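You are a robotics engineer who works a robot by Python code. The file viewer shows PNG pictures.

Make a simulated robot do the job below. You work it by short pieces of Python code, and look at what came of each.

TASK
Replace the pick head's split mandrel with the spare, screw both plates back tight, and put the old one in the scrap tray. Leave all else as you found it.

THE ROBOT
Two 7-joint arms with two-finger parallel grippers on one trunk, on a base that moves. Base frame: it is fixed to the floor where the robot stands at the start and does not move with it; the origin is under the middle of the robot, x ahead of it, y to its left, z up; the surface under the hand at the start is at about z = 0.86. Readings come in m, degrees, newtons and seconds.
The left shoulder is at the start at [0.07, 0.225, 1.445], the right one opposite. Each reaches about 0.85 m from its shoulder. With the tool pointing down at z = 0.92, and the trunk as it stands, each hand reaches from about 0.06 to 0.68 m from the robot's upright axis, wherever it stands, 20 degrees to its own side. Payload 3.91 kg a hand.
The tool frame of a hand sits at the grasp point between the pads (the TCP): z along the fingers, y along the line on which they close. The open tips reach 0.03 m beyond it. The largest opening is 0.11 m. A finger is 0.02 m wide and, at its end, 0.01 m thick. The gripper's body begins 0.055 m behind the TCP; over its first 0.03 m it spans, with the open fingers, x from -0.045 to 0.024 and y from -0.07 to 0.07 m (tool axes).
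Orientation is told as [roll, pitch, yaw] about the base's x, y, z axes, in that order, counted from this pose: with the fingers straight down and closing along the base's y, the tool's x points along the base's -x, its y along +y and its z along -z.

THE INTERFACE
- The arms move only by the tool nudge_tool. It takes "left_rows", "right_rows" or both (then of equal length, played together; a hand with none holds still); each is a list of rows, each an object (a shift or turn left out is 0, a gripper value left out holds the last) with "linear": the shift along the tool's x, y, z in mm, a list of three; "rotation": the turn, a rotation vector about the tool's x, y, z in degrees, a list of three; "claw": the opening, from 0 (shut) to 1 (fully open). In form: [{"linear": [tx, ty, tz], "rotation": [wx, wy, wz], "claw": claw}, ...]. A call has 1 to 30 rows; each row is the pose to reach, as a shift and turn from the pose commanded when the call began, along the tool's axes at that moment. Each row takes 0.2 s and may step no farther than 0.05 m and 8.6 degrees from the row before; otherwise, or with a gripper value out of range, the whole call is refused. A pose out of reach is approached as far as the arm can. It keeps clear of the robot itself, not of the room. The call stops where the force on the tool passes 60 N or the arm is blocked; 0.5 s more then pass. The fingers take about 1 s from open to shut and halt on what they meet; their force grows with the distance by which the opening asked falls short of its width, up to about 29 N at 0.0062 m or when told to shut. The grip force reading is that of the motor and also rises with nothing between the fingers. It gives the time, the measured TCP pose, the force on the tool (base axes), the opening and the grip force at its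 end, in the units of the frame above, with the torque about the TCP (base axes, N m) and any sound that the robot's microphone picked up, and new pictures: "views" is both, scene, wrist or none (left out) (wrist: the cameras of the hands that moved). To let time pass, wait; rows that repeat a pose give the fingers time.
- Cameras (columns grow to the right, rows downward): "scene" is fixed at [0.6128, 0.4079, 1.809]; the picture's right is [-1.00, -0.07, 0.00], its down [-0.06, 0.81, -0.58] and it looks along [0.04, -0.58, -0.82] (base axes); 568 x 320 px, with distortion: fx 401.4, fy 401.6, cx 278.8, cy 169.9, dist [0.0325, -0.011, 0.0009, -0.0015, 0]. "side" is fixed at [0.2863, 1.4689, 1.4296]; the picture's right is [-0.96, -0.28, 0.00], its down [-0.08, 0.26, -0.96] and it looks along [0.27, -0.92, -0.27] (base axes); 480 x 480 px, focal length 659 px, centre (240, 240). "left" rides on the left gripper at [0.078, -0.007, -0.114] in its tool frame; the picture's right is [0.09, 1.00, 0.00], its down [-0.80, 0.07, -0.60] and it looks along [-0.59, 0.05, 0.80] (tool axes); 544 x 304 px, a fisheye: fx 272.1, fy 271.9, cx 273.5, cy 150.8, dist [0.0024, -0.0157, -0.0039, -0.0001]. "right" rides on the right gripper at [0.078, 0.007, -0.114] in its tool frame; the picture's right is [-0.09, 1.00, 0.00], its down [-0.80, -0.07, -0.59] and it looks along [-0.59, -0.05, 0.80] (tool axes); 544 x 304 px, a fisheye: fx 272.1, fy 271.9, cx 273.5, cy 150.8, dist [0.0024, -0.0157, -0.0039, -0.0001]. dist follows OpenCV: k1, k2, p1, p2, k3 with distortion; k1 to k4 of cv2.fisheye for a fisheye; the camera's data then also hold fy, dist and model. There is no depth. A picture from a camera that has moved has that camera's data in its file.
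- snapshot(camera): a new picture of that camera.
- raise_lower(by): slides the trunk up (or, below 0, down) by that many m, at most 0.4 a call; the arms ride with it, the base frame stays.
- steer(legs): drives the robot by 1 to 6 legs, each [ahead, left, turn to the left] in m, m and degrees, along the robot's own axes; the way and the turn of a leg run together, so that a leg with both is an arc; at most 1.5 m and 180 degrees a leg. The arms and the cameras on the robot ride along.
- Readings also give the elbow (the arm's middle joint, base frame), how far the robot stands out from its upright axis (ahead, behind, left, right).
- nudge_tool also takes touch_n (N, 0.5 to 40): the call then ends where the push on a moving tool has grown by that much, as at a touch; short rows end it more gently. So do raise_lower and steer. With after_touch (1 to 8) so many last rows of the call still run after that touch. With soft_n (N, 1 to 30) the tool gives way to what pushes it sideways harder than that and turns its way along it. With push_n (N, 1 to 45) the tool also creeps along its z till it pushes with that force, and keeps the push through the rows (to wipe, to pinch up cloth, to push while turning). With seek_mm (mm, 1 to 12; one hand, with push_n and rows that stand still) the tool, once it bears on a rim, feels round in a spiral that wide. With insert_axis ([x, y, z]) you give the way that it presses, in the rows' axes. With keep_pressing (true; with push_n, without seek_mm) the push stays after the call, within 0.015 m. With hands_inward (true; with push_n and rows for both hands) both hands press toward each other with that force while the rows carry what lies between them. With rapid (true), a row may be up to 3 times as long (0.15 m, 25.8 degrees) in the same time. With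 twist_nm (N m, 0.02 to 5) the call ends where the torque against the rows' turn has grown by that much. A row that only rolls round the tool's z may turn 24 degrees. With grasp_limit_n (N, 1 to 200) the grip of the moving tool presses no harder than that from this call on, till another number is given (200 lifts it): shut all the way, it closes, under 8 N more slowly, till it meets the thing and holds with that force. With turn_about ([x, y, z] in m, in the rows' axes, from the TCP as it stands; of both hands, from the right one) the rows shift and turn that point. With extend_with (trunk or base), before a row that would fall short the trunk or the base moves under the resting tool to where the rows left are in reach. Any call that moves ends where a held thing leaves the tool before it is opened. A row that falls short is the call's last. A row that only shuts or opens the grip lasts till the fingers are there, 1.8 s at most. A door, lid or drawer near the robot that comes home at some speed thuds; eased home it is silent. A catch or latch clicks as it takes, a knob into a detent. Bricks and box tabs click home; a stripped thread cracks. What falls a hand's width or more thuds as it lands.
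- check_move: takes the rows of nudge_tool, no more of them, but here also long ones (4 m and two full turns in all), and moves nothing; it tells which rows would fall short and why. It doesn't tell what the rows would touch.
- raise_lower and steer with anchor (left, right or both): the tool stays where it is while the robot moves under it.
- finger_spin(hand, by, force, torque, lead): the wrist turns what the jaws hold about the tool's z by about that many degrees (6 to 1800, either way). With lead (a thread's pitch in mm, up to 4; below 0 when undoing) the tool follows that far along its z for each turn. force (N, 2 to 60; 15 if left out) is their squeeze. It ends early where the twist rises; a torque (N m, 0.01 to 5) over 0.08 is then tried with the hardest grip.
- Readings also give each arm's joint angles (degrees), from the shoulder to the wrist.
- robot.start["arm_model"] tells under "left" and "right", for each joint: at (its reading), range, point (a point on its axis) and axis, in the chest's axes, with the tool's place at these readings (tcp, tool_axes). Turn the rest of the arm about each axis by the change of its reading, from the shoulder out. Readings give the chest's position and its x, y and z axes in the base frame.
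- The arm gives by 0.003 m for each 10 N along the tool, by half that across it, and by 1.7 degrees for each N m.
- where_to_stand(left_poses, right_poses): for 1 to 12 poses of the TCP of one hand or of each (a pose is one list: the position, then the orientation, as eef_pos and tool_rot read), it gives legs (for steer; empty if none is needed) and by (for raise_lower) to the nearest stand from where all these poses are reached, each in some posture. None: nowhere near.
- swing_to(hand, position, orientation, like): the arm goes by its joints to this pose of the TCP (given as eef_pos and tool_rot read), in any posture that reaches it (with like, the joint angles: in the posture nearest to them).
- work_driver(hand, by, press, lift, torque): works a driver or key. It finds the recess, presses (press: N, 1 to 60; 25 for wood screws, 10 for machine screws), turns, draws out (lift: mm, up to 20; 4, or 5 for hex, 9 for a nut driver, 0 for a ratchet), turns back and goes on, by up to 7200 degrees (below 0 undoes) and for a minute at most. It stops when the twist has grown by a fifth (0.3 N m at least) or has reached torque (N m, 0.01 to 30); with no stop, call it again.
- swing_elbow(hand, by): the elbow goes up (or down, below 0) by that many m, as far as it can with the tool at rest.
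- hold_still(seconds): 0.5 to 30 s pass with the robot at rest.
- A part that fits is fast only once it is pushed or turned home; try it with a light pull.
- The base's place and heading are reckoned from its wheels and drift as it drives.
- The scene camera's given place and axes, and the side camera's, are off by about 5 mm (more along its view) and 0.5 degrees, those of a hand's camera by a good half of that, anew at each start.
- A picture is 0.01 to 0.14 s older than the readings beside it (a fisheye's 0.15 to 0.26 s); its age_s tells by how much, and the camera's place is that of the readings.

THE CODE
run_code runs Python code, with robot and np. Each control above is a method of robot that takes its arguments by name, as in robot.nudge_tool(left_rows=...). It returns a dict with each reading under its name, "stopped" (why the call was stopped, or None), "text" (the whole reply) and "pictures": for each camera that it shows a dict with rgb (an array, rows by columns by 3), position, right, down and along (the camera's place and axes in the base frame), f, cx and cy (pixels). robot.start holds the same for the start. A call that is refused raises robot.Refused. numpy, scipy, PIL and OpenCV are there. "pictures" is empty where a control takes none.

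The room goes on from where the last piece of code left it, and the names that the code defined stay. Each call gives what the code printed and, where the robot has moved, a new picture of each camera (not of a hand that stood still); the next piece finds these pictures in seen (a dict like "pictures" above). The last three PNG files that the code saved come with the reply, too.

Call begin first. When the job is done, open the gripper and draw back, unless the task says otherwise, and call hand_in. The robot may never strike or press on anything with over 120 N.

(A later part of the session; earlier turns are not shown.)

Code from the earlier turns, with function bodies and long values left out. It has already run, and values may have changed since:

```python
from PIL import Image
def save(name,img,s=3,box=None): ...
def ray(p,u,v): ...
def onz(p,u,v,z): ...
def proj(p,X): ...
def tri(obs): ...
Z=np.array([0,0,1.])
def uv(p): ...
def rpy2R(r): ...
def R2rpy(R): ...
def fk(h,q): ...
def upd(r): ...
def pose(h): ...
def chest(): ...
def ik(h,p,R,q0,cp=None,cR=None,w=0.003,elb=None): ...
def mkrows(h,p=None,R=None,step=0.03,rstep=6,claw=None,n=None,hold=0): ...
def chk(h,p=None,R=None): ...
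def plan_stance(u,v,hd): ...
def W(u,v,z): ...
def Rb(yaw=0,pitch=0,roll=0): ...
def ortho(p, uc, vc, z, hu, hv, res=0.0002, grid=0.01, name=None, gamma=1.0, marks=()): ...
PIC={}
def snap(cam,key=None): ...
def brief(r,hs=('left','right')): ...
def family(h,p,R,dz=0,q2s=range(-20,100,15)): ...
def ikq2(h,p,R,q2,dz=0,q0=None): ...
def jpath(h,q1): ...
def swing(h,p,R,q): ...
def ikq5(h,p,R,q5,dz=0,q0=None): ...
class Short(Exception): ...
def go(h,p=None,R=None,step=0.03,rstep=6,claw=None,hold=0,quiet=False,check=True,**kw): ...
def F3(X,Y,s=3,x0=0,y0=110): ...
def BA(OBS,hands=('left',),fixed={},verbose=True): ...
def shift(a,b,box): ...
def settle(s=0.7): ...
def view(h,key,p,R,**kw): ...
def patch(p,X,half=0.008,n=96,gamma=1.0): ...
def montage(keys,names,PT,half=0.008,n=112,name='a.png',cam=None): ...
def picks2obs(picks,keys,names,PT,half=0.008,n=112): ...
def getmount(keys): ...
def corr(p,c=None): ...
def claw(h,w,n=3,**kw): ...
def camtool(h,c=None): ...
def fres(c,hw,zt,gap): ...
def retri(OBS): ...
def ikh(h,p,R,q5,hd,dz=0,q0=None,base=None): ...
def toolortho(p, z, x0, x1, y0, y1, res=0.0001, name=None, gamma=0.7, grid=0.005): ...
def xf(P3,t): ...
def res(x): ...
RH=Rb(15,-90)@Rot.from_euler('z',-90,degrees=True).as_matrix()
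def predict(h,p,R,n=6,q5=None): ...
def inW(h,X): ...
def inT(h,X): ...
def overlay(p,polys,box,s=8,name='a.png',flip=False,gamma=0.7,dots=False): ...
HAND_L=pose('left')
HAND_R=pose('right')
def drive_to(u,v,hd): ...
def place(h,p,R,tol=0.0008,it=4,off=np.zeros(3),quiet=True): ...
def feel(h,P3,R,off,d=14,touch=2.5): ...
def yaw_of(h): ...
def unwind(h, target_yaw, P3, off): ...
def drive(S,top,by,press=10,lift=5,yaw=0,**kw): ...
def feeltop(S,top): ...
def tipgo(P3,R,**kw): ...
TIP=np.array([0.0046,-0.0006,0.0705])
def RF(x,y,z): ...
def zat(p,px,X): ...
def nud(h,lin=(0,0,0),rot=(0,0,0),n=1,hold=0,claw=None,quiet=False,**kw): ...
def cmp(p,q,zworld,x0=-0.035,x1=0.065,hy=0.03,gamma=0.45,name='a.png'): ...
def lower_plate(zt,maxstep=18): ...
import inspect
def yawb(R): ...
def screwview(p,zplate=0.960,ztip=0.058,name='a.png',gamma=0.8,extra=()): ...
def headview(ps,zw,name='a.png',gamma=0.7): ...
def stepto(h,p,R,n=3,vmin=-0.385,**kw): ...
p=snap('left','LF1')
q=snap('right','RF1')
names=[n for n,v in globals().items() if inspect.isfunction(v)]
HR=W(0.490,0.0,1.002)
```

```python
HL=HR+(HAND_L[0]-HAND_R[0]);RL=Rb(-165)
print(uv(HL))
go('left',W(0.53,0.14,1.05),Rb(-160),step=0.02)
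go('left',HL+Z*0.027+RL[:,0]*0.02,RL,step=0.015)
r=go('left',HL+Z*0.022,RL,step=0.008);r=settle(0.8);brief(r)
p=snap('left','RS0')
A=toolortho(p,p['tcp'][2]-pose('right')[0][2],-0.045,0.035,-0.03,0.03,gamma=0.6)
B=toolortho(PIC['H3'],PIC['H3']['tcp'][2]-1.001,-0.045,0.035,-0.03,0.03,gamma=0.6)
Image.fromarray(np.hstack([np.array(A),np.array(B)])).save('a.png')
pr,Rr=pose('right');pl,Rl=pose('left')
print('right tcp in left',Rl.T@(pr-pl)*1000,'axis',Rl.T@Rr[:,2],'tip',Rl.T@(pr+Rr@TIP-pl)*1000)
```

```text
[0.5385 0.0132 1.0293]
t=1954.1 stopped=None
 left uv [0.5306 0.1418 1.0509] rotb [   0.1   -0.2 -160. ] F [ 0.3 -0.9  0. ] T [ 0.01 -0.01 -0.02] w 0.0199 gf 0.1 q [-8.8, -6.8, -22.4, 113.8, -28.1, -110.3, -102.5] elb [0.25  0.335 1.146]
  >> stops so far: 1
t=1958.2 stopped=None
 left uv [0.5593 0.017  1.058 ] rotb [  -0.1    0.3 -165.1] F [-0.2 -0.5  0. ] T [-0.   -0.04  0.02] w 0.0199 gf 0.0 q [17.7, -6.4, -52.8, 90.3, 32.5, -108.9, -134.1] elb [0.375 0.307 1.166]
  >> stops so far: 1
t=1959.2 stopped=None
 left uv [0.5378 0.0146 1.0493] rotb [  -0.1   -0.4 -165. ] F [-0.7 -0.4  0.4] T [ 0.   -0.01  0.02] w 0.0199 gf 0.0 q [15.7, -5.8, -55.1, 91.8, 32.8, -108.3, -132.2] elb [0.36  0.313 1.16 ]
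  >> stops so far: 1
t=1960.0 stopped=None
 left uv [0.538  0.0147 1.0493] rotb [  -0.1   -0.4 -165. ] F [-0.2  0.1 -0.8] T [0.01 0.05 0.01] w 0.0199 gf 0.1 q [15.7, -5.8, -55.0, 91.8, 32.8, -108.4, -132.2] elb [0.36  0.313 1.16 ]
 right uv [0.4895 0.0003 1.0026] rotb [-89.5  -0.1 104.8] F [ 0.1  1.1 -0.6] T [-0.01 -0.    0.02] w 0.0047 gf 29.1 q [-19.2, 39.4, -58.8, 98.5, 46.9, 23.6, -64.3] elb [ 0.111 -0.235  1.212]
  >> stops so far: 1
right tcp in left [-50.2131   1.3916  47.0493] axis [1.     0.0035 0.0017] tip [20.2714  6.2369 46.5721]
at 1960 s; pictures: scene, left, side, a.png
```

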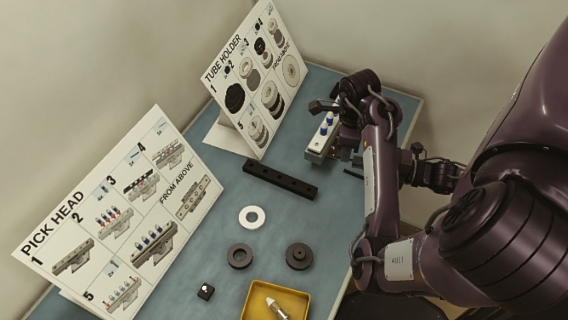

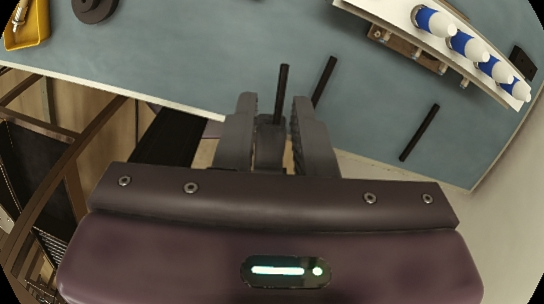

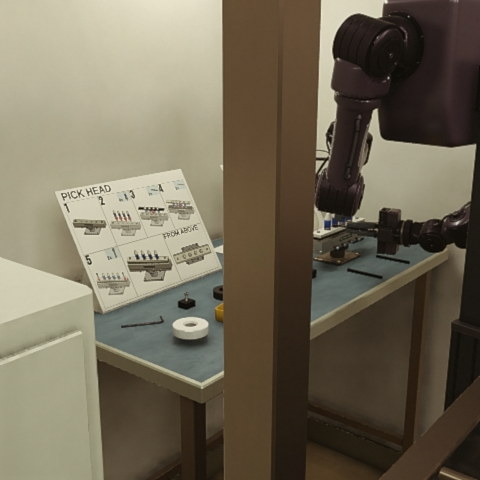

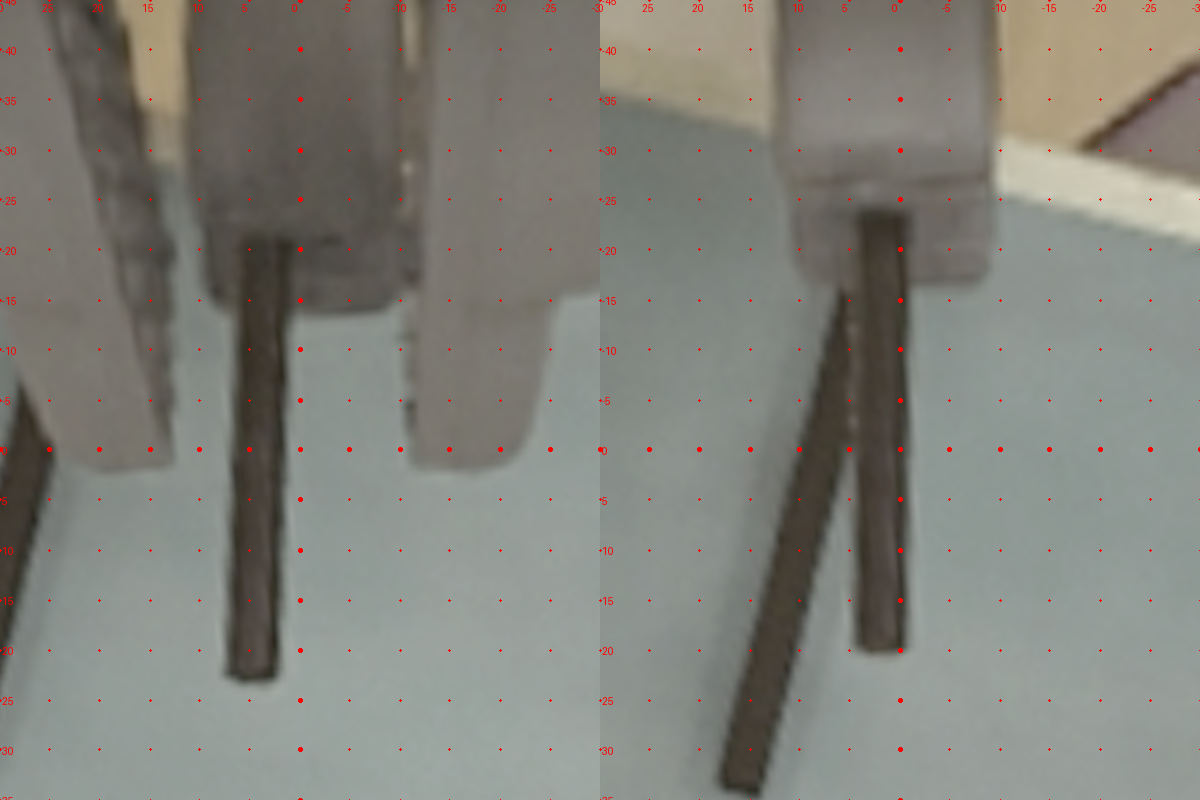

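```python
r=nud('left',(1.0,4.1,0),rot=(0,0,1.75),n=3,quiet=True)
r=claw('left',0.016,n=3)
r=nud('left',(0,0,21.5),n=14,touch_n=3,quiet=True);r=settle(0.8);brief(r,['left'])
def keyview(name='a.png',key=None):
    p=snap('left',key); pr,Rr=pose('right');pl,Rl=pose('left')
    t=Rl.T@(pr-pl);print('right tcp in left',t*1000,'axis',Rl.T@Rr[:,2])
    A=toolortho(p,t[2],-0.045,0.035,-0.03,0.03,gamma=0.6)
    q=snap('right'); B=Image.fromarray((255*(q['rgb']/255.)**0.6).astype(np.uint8)).crop((212,20,332,180)).resize((600,800),Image.BICUBIC)
    Image.fromarray(np.hstack([np.array(A)[:800,:600],np.array(B)[:np.array(A).shape[0]]])).save(name)
keyview(key='RS1')
```

```text
t=1965.8 stopped=None
 left uv [0.5381 0.013  1.0288] rotb [  -0.1   -0.4 -166.4] F [-0.4  0.   0. ] T [-0.03 -0.01  0.  ] w 0.0159 gf 0.0 q [14.0, -7.0, -53.8, 88.7, 31.4, -104.6, -133.8] elb [0.354 0.306 1.158]
  >> stops so far: 1
right tcp in left [-50.1844   0.9458  26.5494] axis [ 0.9998 -0.021   0.0018]
at 1966 s; pictures: scene, left, side, a.png
```

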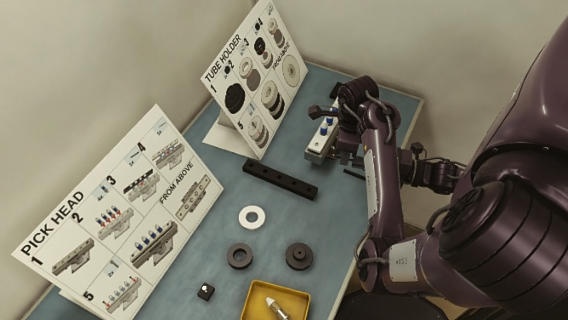

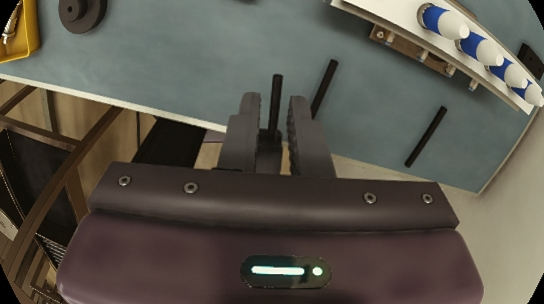

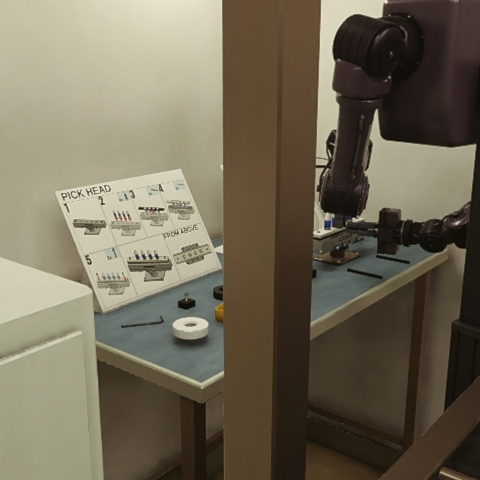

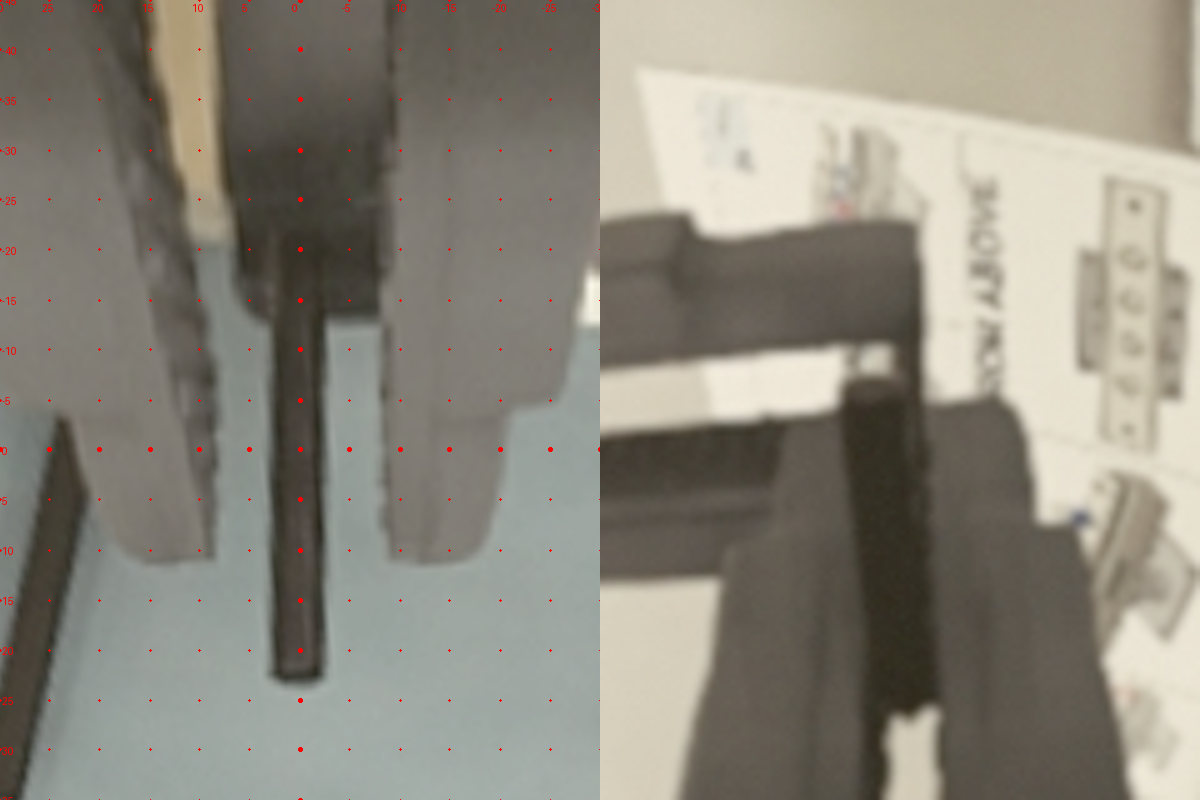

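```python
r=nud('left',(0,0.2,3.5),n=4,touch_n=3,quiet=True);r=settle(0.6)
r=claw('left',0.008,n=3);r=claw('left',0.0,n=5,grasp_limit_n=200);r=settle(0.7);brief(r)
keyview(key='RS2')
q=PIC['H2'];Image.fromarray((255*(q['rgb']/255.)**0.6).astype(np.uint8)).crop((212,20,332,180)).resize((600,800),Image.BICUBIC).save('b.png')
```

```text
t=1970.9 stopped=None
 left uv [0.5388 0.0118 1.0293] rotb [   0.4   -0.3 -166.4] F [ 0.1 -1.4 -0.3] T [-0.02 -0.05  0.05] w 0.0045 gf 28.9 q [13.6, -6.8, -53.7, 89.0, 31.4, -104.1, -133.8] elb [0.35  0.311 1.16 ]
 right uv [0.4898 0.0029 1.0023] rotb [-89.5  -0.1 104.9] F [-0.1  2.5 -0.7] T [-0.    0.01  0.04] w 0.0047 gf 28.7 q [-19.2, 39.4, -58.8, 98.5, 46.8, 23.6, -64.3] elb [ 0.111 -0.235  1.212]
  >> stops so far: 1
right tcp in left [-49.5516  -3.0584  27.2391] axis [ 0.9997 -0.0227  0.0033]
at 1971 s; pictures: scene, left, side, a.png, b.png
```

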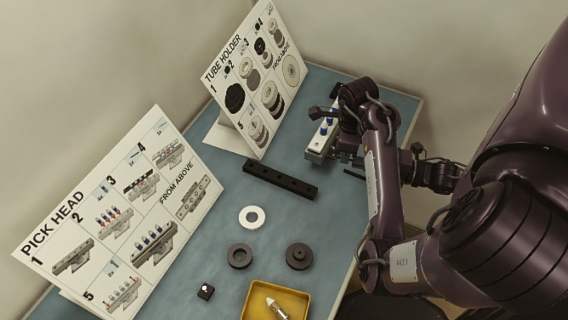

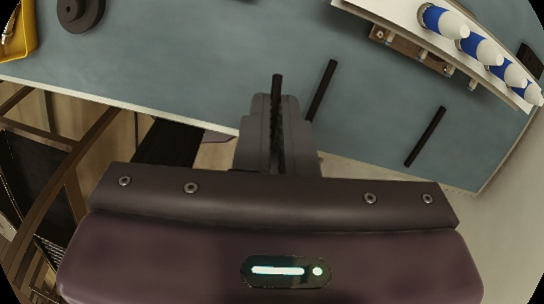

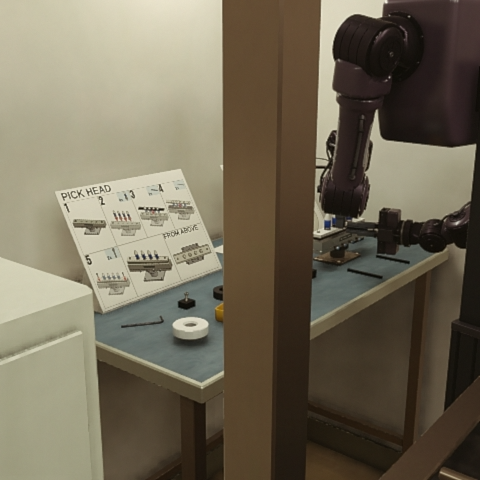

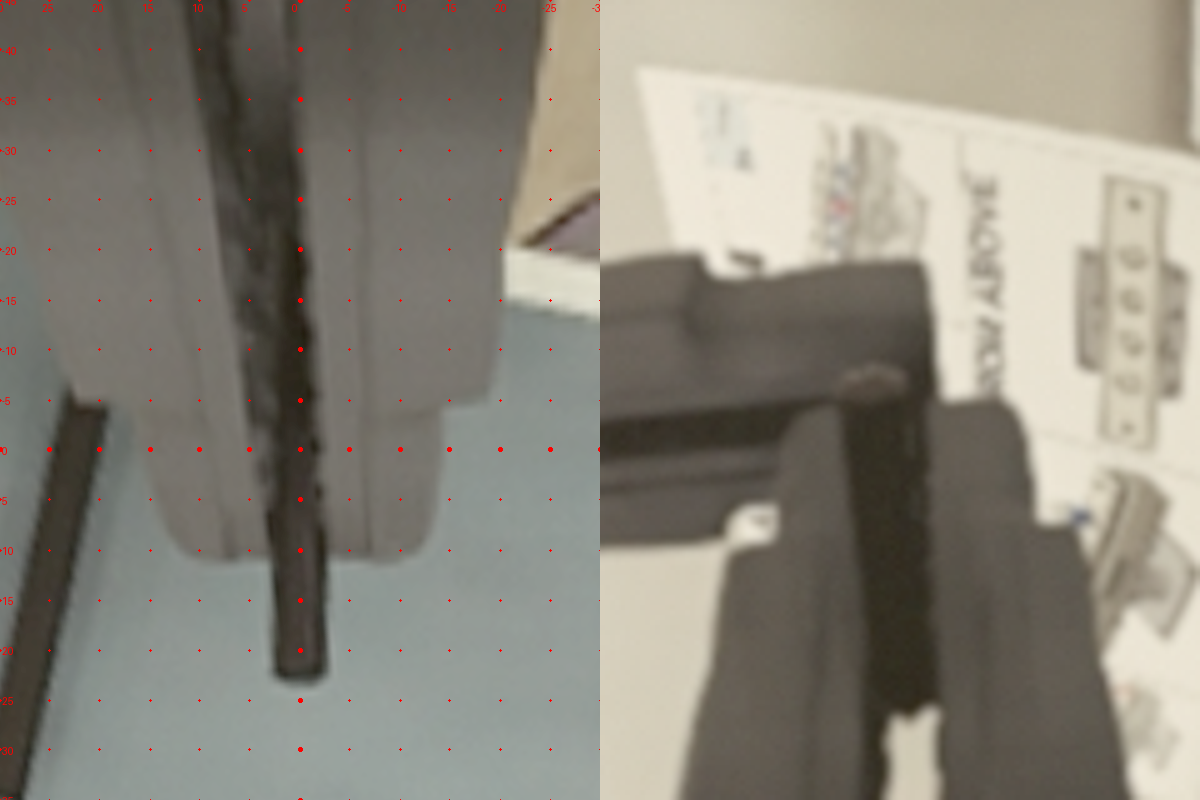

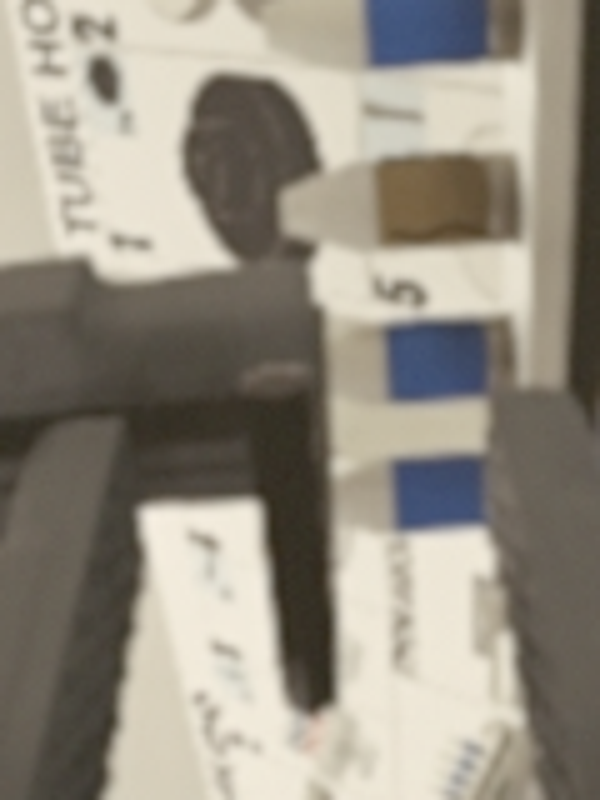

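```python
r=claw('right',0.013,n=5);r=settle(0.6);brief(r)
q0=snap('right')
r=nud('left',(-0.5,-4.5,0),rot=(0,0,-1.75),n=4,quiet=True);r=settle(0.8);brief(r)
q1=snap('right')
def rcrop(q): return np.array(Image.fromarray((255*(q['rgb']/255.)**0.6).astype(np.uint8)).crop((222,50,322,180)).resize((500,650),Image.BICUBIC))
Image.fromarray(np.hstack([rcrop(q0),rcrop(q1),rcrop(PIC['H2'])])).save('a.png')
pr,Rr=pose('right');pl,Rl=pose('left');print(Rl.T@(pr-pl)*1000,Rl.T@Rr[:,2])
```

```text
t=1973.1 stopped=None
 left uv [0.5388 0.0111 1.0282] rotb [   0.3   -0.3 -166.5] F [ 0.1 -0.4 -0.2] T [ 0.01 -0.01 -0.02] w 0.0045 gf 28.9 q [13.6, -6.8, -53.7, 89.0, 31.4, -104.2, -133.8] elb [0.35  0.311 1.16 ]
 right uv [0.4902 0.0025 1.0024] rotb [-89.8   0.  105. ] F [ 0.  -0.1 -0.3] T [-0.01 -0.02  0.01] w 0.0125 gf 0.0 q [-19.2, 39.4, -58.8, 98.4, 46.9, 23.9, -64.3] elb [ 0.111 -0.235  1.212]
  >> stops so far: 1
t=1975.1 stopped=None
 left uv [0.536  0.0163 1.028 ] rotb [   0.    -0.3 -164.9] F [-0.7 -0.2 -0.2] T [0.01 0.   0.  ] w 0.0045 gf 29.3 q [13.5, -6.0, -54.0, 89.9, 32.0, -104.6, -132.5] elb [0.351 0.31  1.157]
 right uv [0.4902 0.0025 1.0024] rotb [-89.8   0.  105. ] F [ 0.2 -0.1  0.2] T [-0.01  0.01  0.01] w 0.0125 gf 0.0 q [-19.2, 39.4, -58.8, 98.3, 46.9, 23.9, -64.3] elb [ 0.111 -0.235  1.212]
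  >> stops so far: 1
[-47.6499   1.4301  25.8498] [ 1.      0.0017 -0.0017]
at 1975 s; pictures: scene, right, left, side, a.png
```

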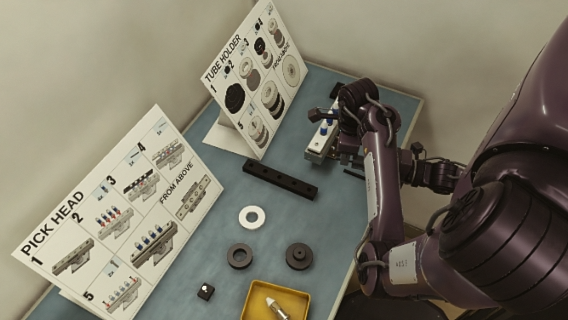

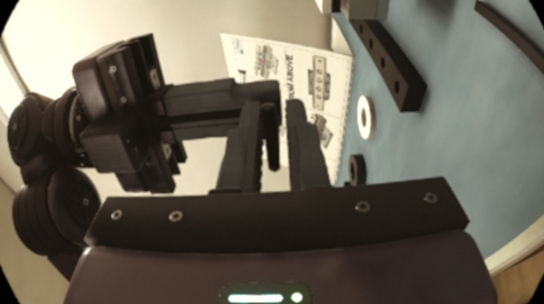

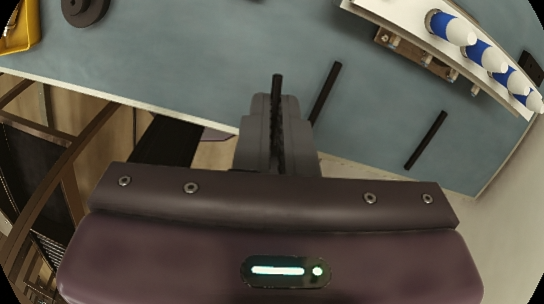

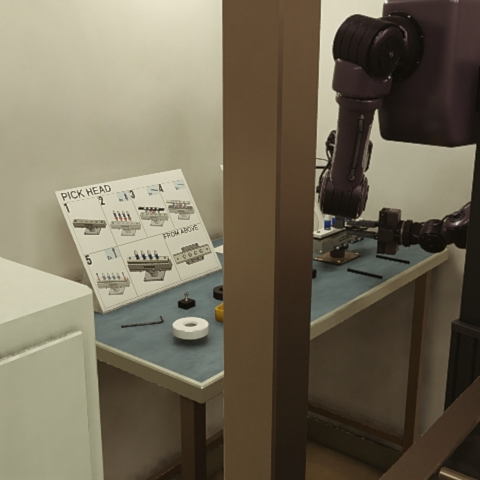

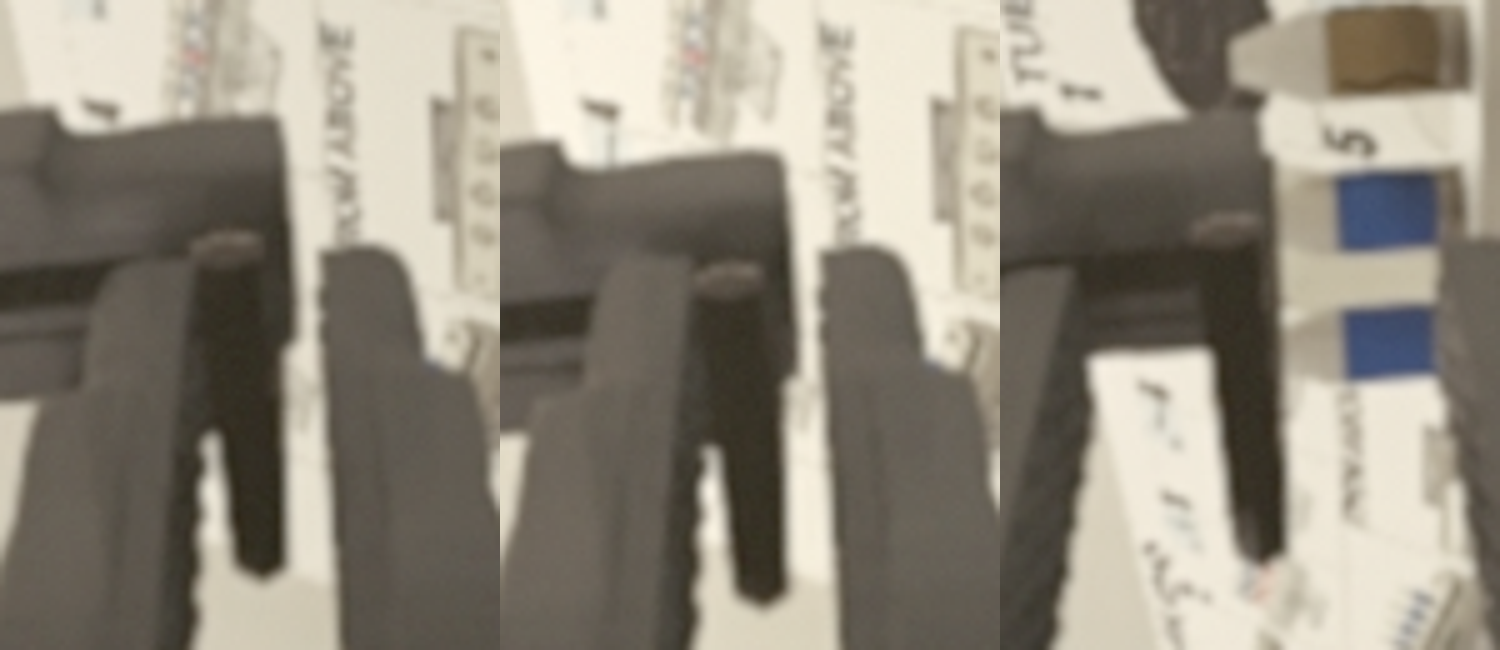

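```python
r=claw('right',0.0,n=6,grasp_limit_n=200);r=settle(0.7);brief(r)
assert 0.0038<r['right_grip_width']<0.0055 and r['right_gripper_force']>25
r=claw('left',0.024,n=5);r=settle(0.5)
r=nud('left',(0,0,-22),n=8,quiet=True);r=settle(0.8);brief(r)
p=snap('left','RS3')
pr,Rr=pose('right');pl,Rl=pose('left');t=Rl.T@(pr-pl);print(t*1000,Rl.T@Rr[:,2])
A=toolortho(p,t[2],-0.045,0.035,-0.03,0.03,gamma=0.6)
B=toolortho(PIC['RS0'],0.047,-0.045,0.035,-0.03,0.03,gamma=0.6)
Image.fromarray(np.hstack([np.array(A),np.array(B)])).save('a.png')
```

```text
t=1977.5 stopped=None
 left uv [0.5356 0.0164 1.0281] rotb [   0.1   -0.3 -164.9] F [-2.2  1.2  0.4] T [ 0.02  0.04 -0.02] w 0.0045 gf 28.5 q [13.4, -6.0, -54.0, 89.9, 32.0, -104.7, -132.6] elb [0.352 0.317 1.156]
 right uv [0.4899 0.0017 1.0039] rotb [-89.7  -0.1 105. ] F [ 1.2 -0.7 -0.3] T [-0.01  0.03 -0.06] w 0.0047 gf 29.1 q [-19.2, 39.3, -58.8, 98.4, 46.9, 23.9, -64.2] elb [ 0.111 -0.235  1.212]
  >> stops so far: 1
t=1982.5 stopped=None
 left uv [0.5363 0.0159 1.0505] rotb [   0.    -0.4 -164.9] F [ 0.4 -0.6 -0.1] T [0.01 0.02 0.01] w 0.0236 gf 0.1 q [16.1, -5.5, -55.8, 92.1, 34.8, -108.8, -133.4] elb [0.366 0.314 1.161]
 right uv [0.4893 0.0017 1.0039] rotb [-89.7  -0.1 105. ] F [0.3 0.3 0.2] T [-0.    0.01  0.04] w 0.0047 gf 28.6 q [-19.3, 39.5, -58.8, 98.5, 46.9, 23.9, -64.2] elb [ 0.111 -0.235  1.212]
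  >> stops so far: 1
[-48.759    1.5165  46.9415] [ 1.      0.0017 -0.0017]
at 1982 s; pictures: scene, right, left, side, a.png
```

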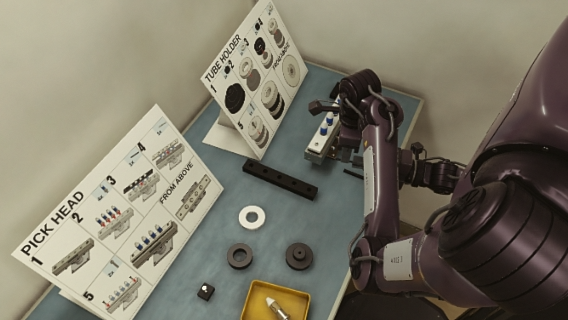

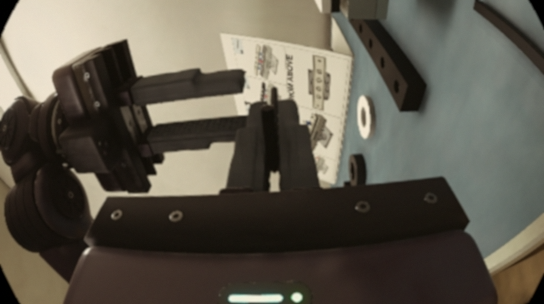

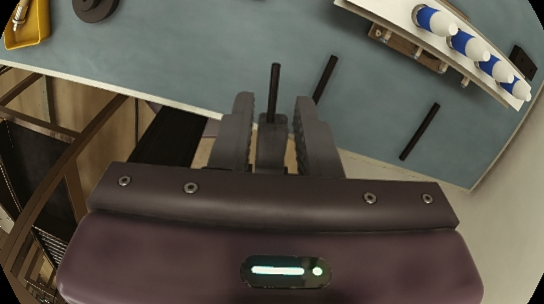

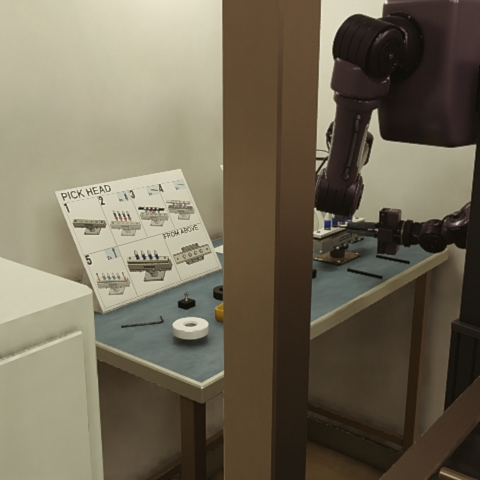

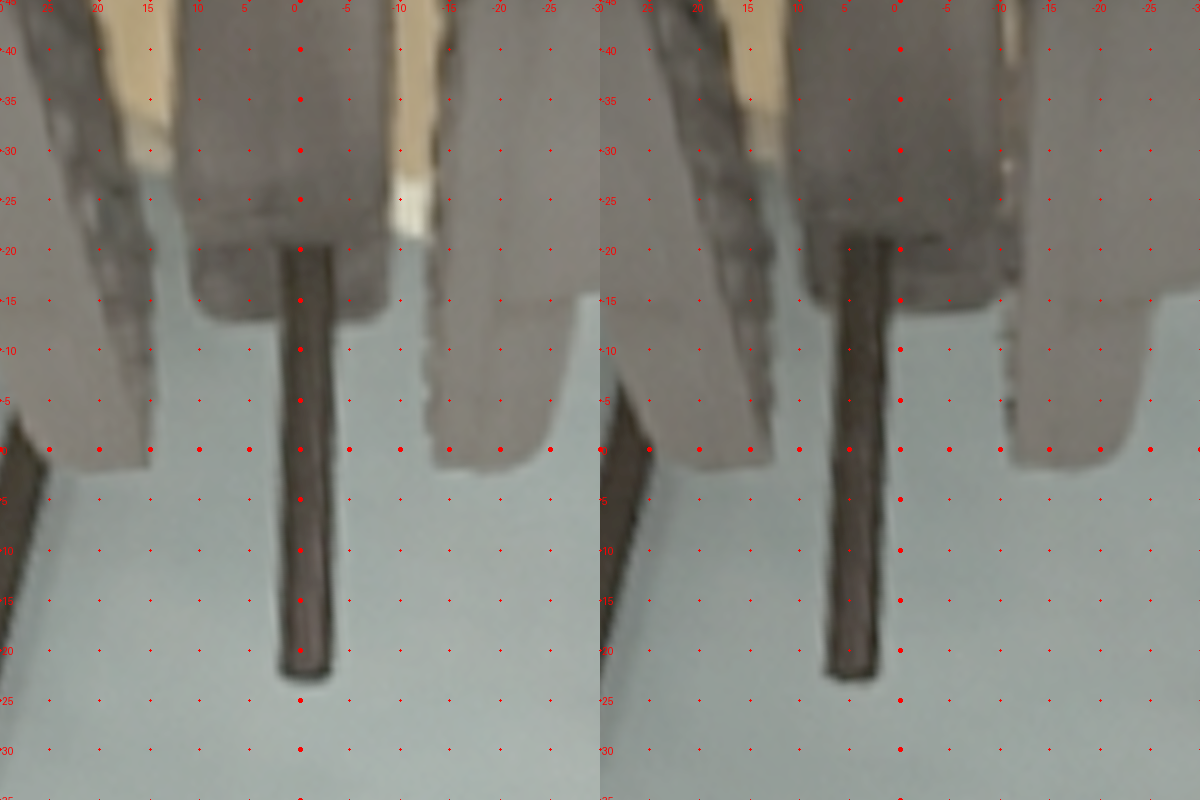

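```python
TIP=np.array([-0.0014,-0.0006,0.0705])
go('left',HL+Z*0.027+RL[:,0]*0.02,RL,step=0.008,quiet=True)
go('left',W(0.53,0.14,1.05),Rb(-160),step=0.02,quiet=True)
go('left',W(0.49,0.24,1.0),Rb(-130),step=0.02)
r=stepto('right',W(0.52,0.0,1.03),Rb(75,0),n=6,vmin=-0.33,rstep=4)
plan_stance(0.02,0.07,-8)
```

```text
t=1987.8 stopped=None
 left uv [0.4908 0.2387 0.9997] rotb [   0.1    0.  -130.4] F [-0.4 -0.2  0.2] T [ 0.   -0.01  0.  ] w 0.0236 gf 0.0 q [-12.0, 22.8, -42.1, 120.8, 51.9, -100.2, -126.0] elb [0.257 0.481 1.165]
  >> stops so far: 1
t=1989.0 stopped=None
 right uv [ 0.4964 -0.0008  1.0061] rotb [-75.1  -3.4 100.8] F [ 0.3  0.1 -1.1] T [-0.02 -0.04  0.01] w 0.0047 gf 28.8 q [-20.6, 43.6, -57.1, 110.1, 42.6, 2.8, -65.6] elb [ 0.108 -0.25   1.228]
  >> stops so far: 1
t=1990.4 stopped=None
 right uv [0.4998 0.003  1.0131] rotb [-60.1  -5.7  95.1] F [ 0.1  0.9 -0.4] T [ 0.03 -0.01  0.01] w 0.0047 gf 29.1 q [-20.7, 43.8, -54.6, 119.7, 39.2, -20.1, -66.3] elb [ 0.106 -0.254  1.225]
  >> stops so far: 1
t=1991.8 stopped=None
 right uv [0.5054 0.0022 1.0179] rotb [-44.6  -6.1  90.3] F [-0.1  0.4 -1.4] T [-0.   -0.02 -0.02] w 0.0047 gf 29.5 q [-16.9, 42.6, -51.3, 125.4, 31.8, -44.6, -62.2] elb [ 0.12  -0.251  1.22 ]
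  >> stops so far: 1
t=1993.1 stopped=None
 right uv [0.509  0.0028 1.0204] rotb [-30.   -5.6  84.7] F [-0.7  0.9 -0.3] T [0.03 0.01 0.  ] w 0.0047 gf 28.6 q [-17.1, 34.5, -38.9, 126.7, 10.9, -65.8, -51.9] elb [ 0.119 -0.221  1.195]
  >> stops so far: 1
t=1995.0 stopped=None
 right uv [ 0.5143 -0.0012  1.0253] rotb [-14.7  -3.3  79.2] F [-1.  -0.3 -0.9] T [ 0.   -0.01 -0.01] w 0.0047 gf 28.8 q [-17.3, 13.9, -25.2, 123.2, -1.7, -87.1, -57.8] elb [ 0.124 -0.12   1.159]
  >> stops so far: 1
t=1996.2 stopped=None
 right uv [0.5197 0.0008 1.0286] rotb [-0.   0.1 75. ] F [ 0.  -0.5 -0.3] T [0.03 0.   0.  ] w 0.0047 gf 29.2 q [-9.5, 3.5, -21.8, 115.6, -1.5, -105.4, -61.1] elb [ 0.175 -0.076  1.145]
  >> stops so far: 1
left_eef_pos [0.3325 0.1604 1.0003]
right_eef_pos [ 0.3702 -0.0779  1.0286]
left_elbow [0.0912 0.3984 1.1668]
right_elbow [ 0.0281 -0.1652  1.145 ]
at 1996 s; pictures: scene, right, left, side
```

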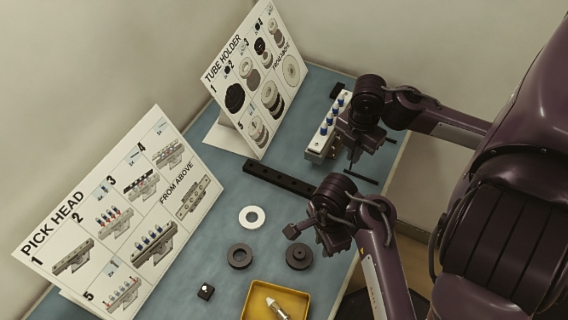

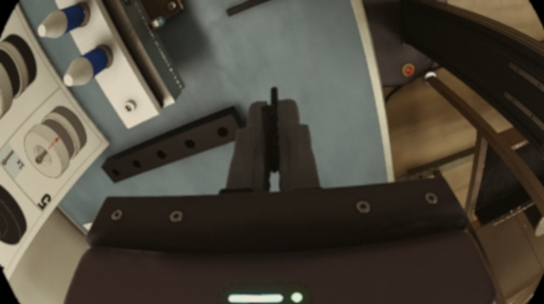

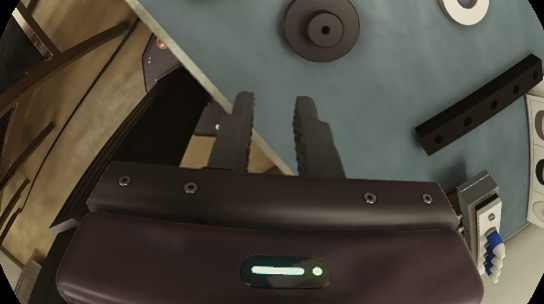

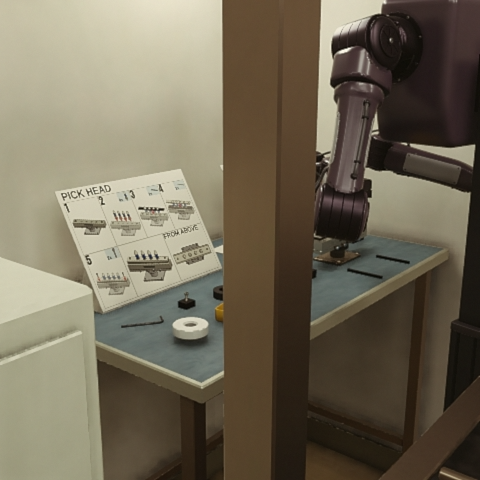

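```python
drive_to(0.022,0.07,-8)
go('left',W(0.47,0.12,0.98),Rb(-80),step=0.02)
go('left',W(0.50,0.08,0.96),Rb(-25),step=0.02)
r=go('left',W(0.52,0.07,0.985),Rb(-27,-45),step=0.02);r=settle(0.7)
p=snap('left','V3')
Image.fromarray(np.vstack([PIC['V2']['rgb'],p['rgb']])).resize((1088,1216),Image.LANCZOS).save('a.png')
```

```text
None
None
base [0.0199 0.0688 0.    ] -7.399999999999999
t=1999.3 stopped=None
 left uv [0.3284 0.1564 0.9998] rotb [   0.     0.1 -128. ] F [-0.3 -0.1  0.7] T [ 0.05  0.02 -0.01] w 0.0236 gf 0.0 q [-12.0, 23.1, -42.3, 121.1, 52.0, -100.4, -125.2] elb [0.089 0.393 1.164]
 right uv [ 0.3685 -0.0818  1.0292] rotb [ 0.1  0.1 77.1] F [ 1. -0.  0.] T [0.   0.   0.01] w 0.0047 gf 28.8 q [-9.5, 3.5, -21.7, 115.4, -1.5, -105.3, -61.1] elb [ 0.025 -0.172  1.143]
  >> stops so far: 1
t=2001.6 stopped=None
 left uv [0.4712 0.1213 0.9789] rotb [ -0.4  -0.3 -79.7] F [ 0.5  1.4 -0.3] T [ 0.01  0.   -0.03] w 0.0236 gf 0.1 q [9.5, 4.7, -34.4, 90.2, 61.1, -100.8, -99.3] elb [0.184 0.283 1.149]
  >> stops so far: 1
t=2004.0 stopped=None
 left uv [0.5004 0.0781 0.9624] rotb [  0.6  -0.3 -25.1] F [ 0.7  0.2 -0.2] T [-0.04  0.01  0.02] w 0.0236 gf 0.1 q [16.9, -6.6, -32.5, 73.4, 71.6, -93.1, -56.1] elb [0.211 0.226 1.161]
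  >> stops so far: 1
t=2007.0 stopped=None
 left uv [0.5191 0.0719 0.9854] rotb [ -0.3 -45.  -27. ] F [ 1.  -0.   0.2] T [0.05 0.02 0.02] w 0.0236 gf 0.1 q [-14.6, -7.7, -12.1, 101.2, 0.6, -44.1, -14.4] elb [0.056 0.247 1.152]
  >> stops so far: 1
at 2008 s; pictures: scene, right, left, side, a.png
```

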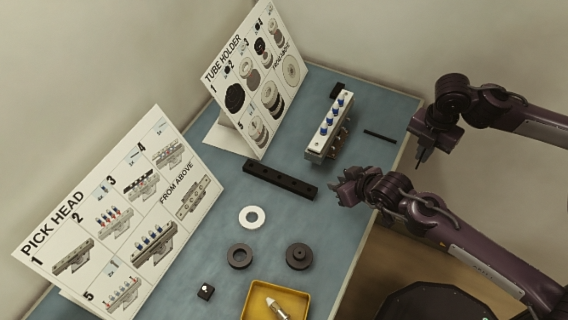

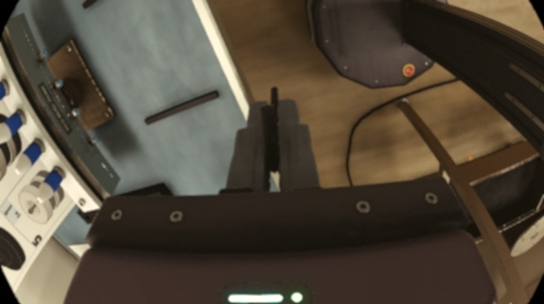

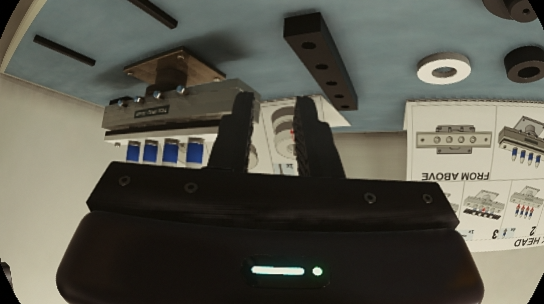

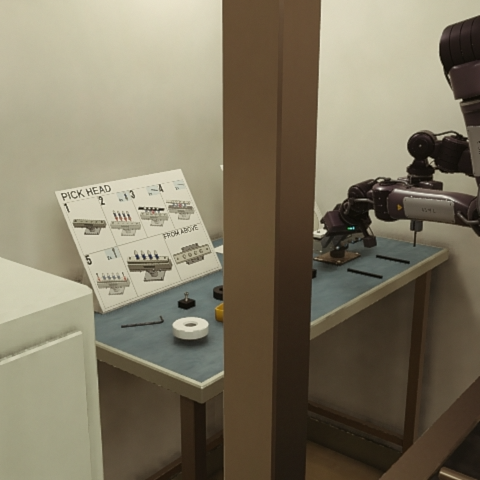

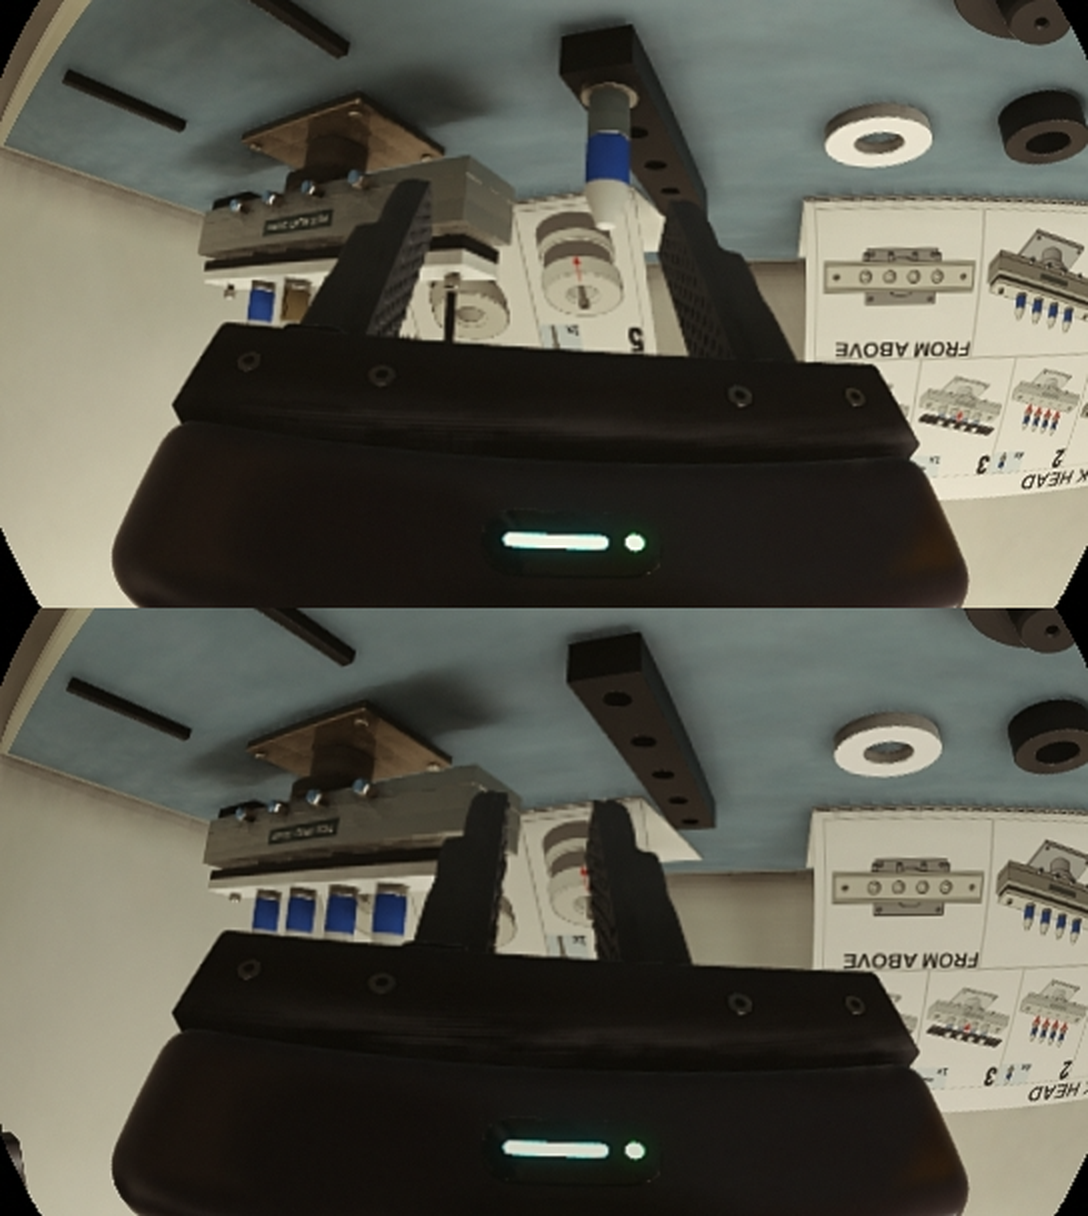

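```python
claw('left',0.066,n=5)
r=tipgo(W(0.50,-0.09,0.985),Rb(60),step=0.02)
r=tipgo(W(0.57,-0.045,0.985),Rb(40),step=0.02)
r=tipgo(W(0.6305,-0.031,0.982),Rb(40),step=0.012);r=settle(0.8);brief(r,['right'])
def lookkey(top=0.9657,name='a.png',tag=None):
    q=snap('right',tag);p=snap('left',None if tag is None else tag+'l')
    A=np.array(toolortho(q,q['tcp'][2]-top,-0.03,0.02,-0.025,0.025,res=0.0001,gamma=0.7))
    t=inW('right',TIP)[0]
    c=proj(corr(p),t)[0]; x,y=int(c[0]),int(c[1])
    B=np.array(Image.fromarray((255*(p['rgb']/255.)**0.7).astype(np.uint8)).crop((x-25,y-25,x+25,y+25)).rotate(180).resize((500,500),Image.BICUBIC))
    Image.fromarray(np.hstack([A[:500,:500],B[:A.shape[0]]])).save(name)
    print('tip',uv(t)*1000)
lookkey(tag='TA0')
```

```text
t=2011.2 stopped=None
 right uv [ 0.498  -0.0889  1.0535] rotb [-0.4  0.  60.2] F [ 0.4 -0.6  0. ] T [-0.    0.01 -0.01] w 0.0047 gf 28.8 q [13.5, -3.3, -18.2, 93.4, 3.2, -106.8, -52.4] elb [ 0.148 -0.153  1.156]
  >> stops so far: 1
t=2012.8 stopped=None
 right uv [ 0.5677 -0.0474  1.0566] rotb [ 0.3 -0.2 40.2] F [-0.7  0.1 -0.1] T [ 0.01 -0.01  0.03] w 0.0047 gf 29.1 q [28.1, -9.2, -21.3, 72.8, 11.9, -102.3, -36.3] elb [ 0.218 -0.132  1.19 ]
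  >> stops so far: 1
t=2015.2 stopped=None
 right uv [ 0.6315 -0.0315  1.0519] rotb [-0.1  0.2 39.5] F [ 0.6  0.2 -1.4] T [-0.    0.01 -0.03] w 0.0047 gf 29.1 q [42.2, -14.8, -17.0, 49.2, 10.3, -93.5, -35.2] elb [ 0.278 -0.113  1.243]
  >> stops so far: 1
t=2016.0 stopped=None
 right uv [ 0.6319 -0.0316  1.0519] rotb [-0.1  0.2 39.5] F [-0.6  0.4  0.7] T [ 0.   -0.01  0.02] w 0.0047 gf 29.0 q [42.4, -14.8, -16.9, 48.9, 10.3, -93.4, -35.2] elb [ 0.276 -0.107  1.243]
  >> stops so far: 1
tip [633.2932 -31.4402 981.3967]
at 2016 s; pictures: scene, right, left, side, a.png
```

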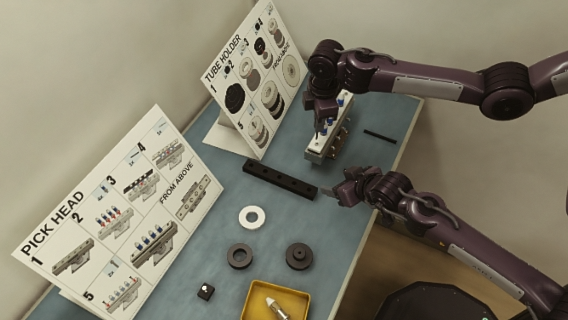

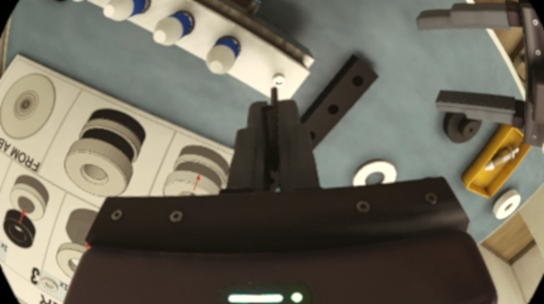

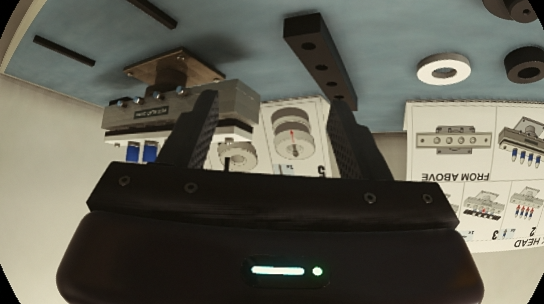

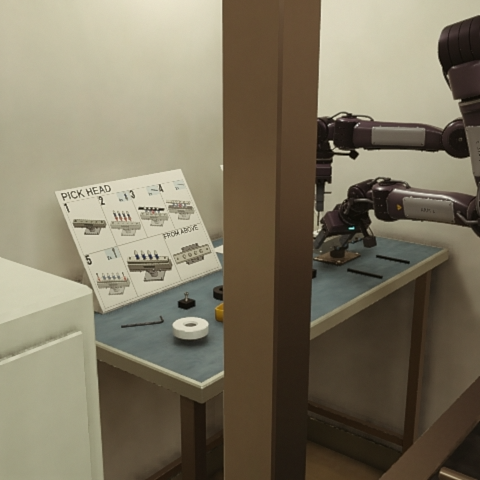

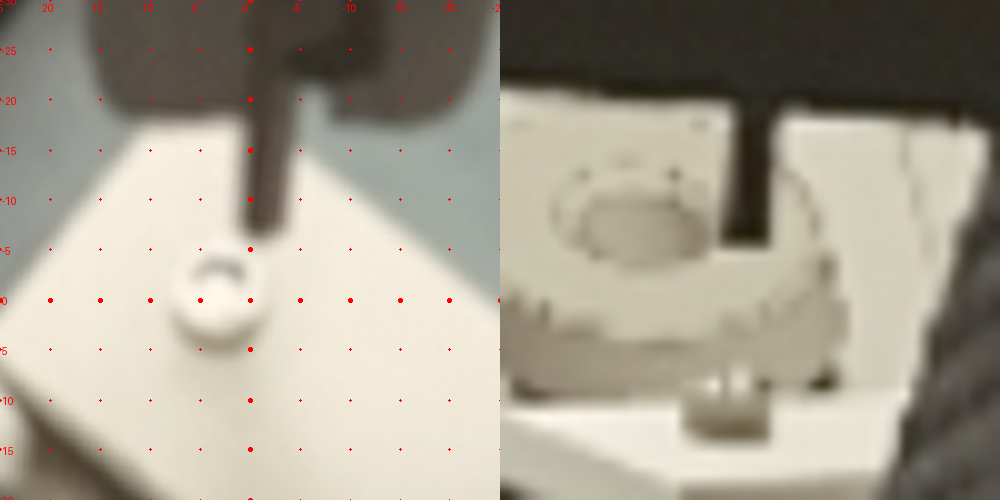

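```python
q=PIC['TA0'];SA2=q['tcp']+q['R']@np.array([-0.0012,0.0032,q['tcp'][2]-0.9657]);print(uv(SA2))
place('right',np.array([SA2[0],SA2[1],0.9735]),Rb(40),off=TIP,tol=0.001,it=3);brief(settle(0.5),['right'])
lookkey(tag='TA1')
```

```text
[ 0.6307 -0.0287  0.9657]
place err [0.2 0.4 0.6] iters 1
t=2018.2 stopped=None
 right uv [ 0.628  -0.0293  1.0442] rotb [ 0.   0.2 40.1] F [-0.2 -0.4  0.4] T [0.   0.02 0.  ] w 0.0047 gf 29.0 q [42.1, -13.6, -14.2, 48.8, -9.8, -92.8, -18.2] elb [ 0.277 -0.113  1.241]
  >> stops so far: 1
tip [629.2687 -29.0017 973.6955]
at 2018 s; pictures: scene, right, side, a.png
```

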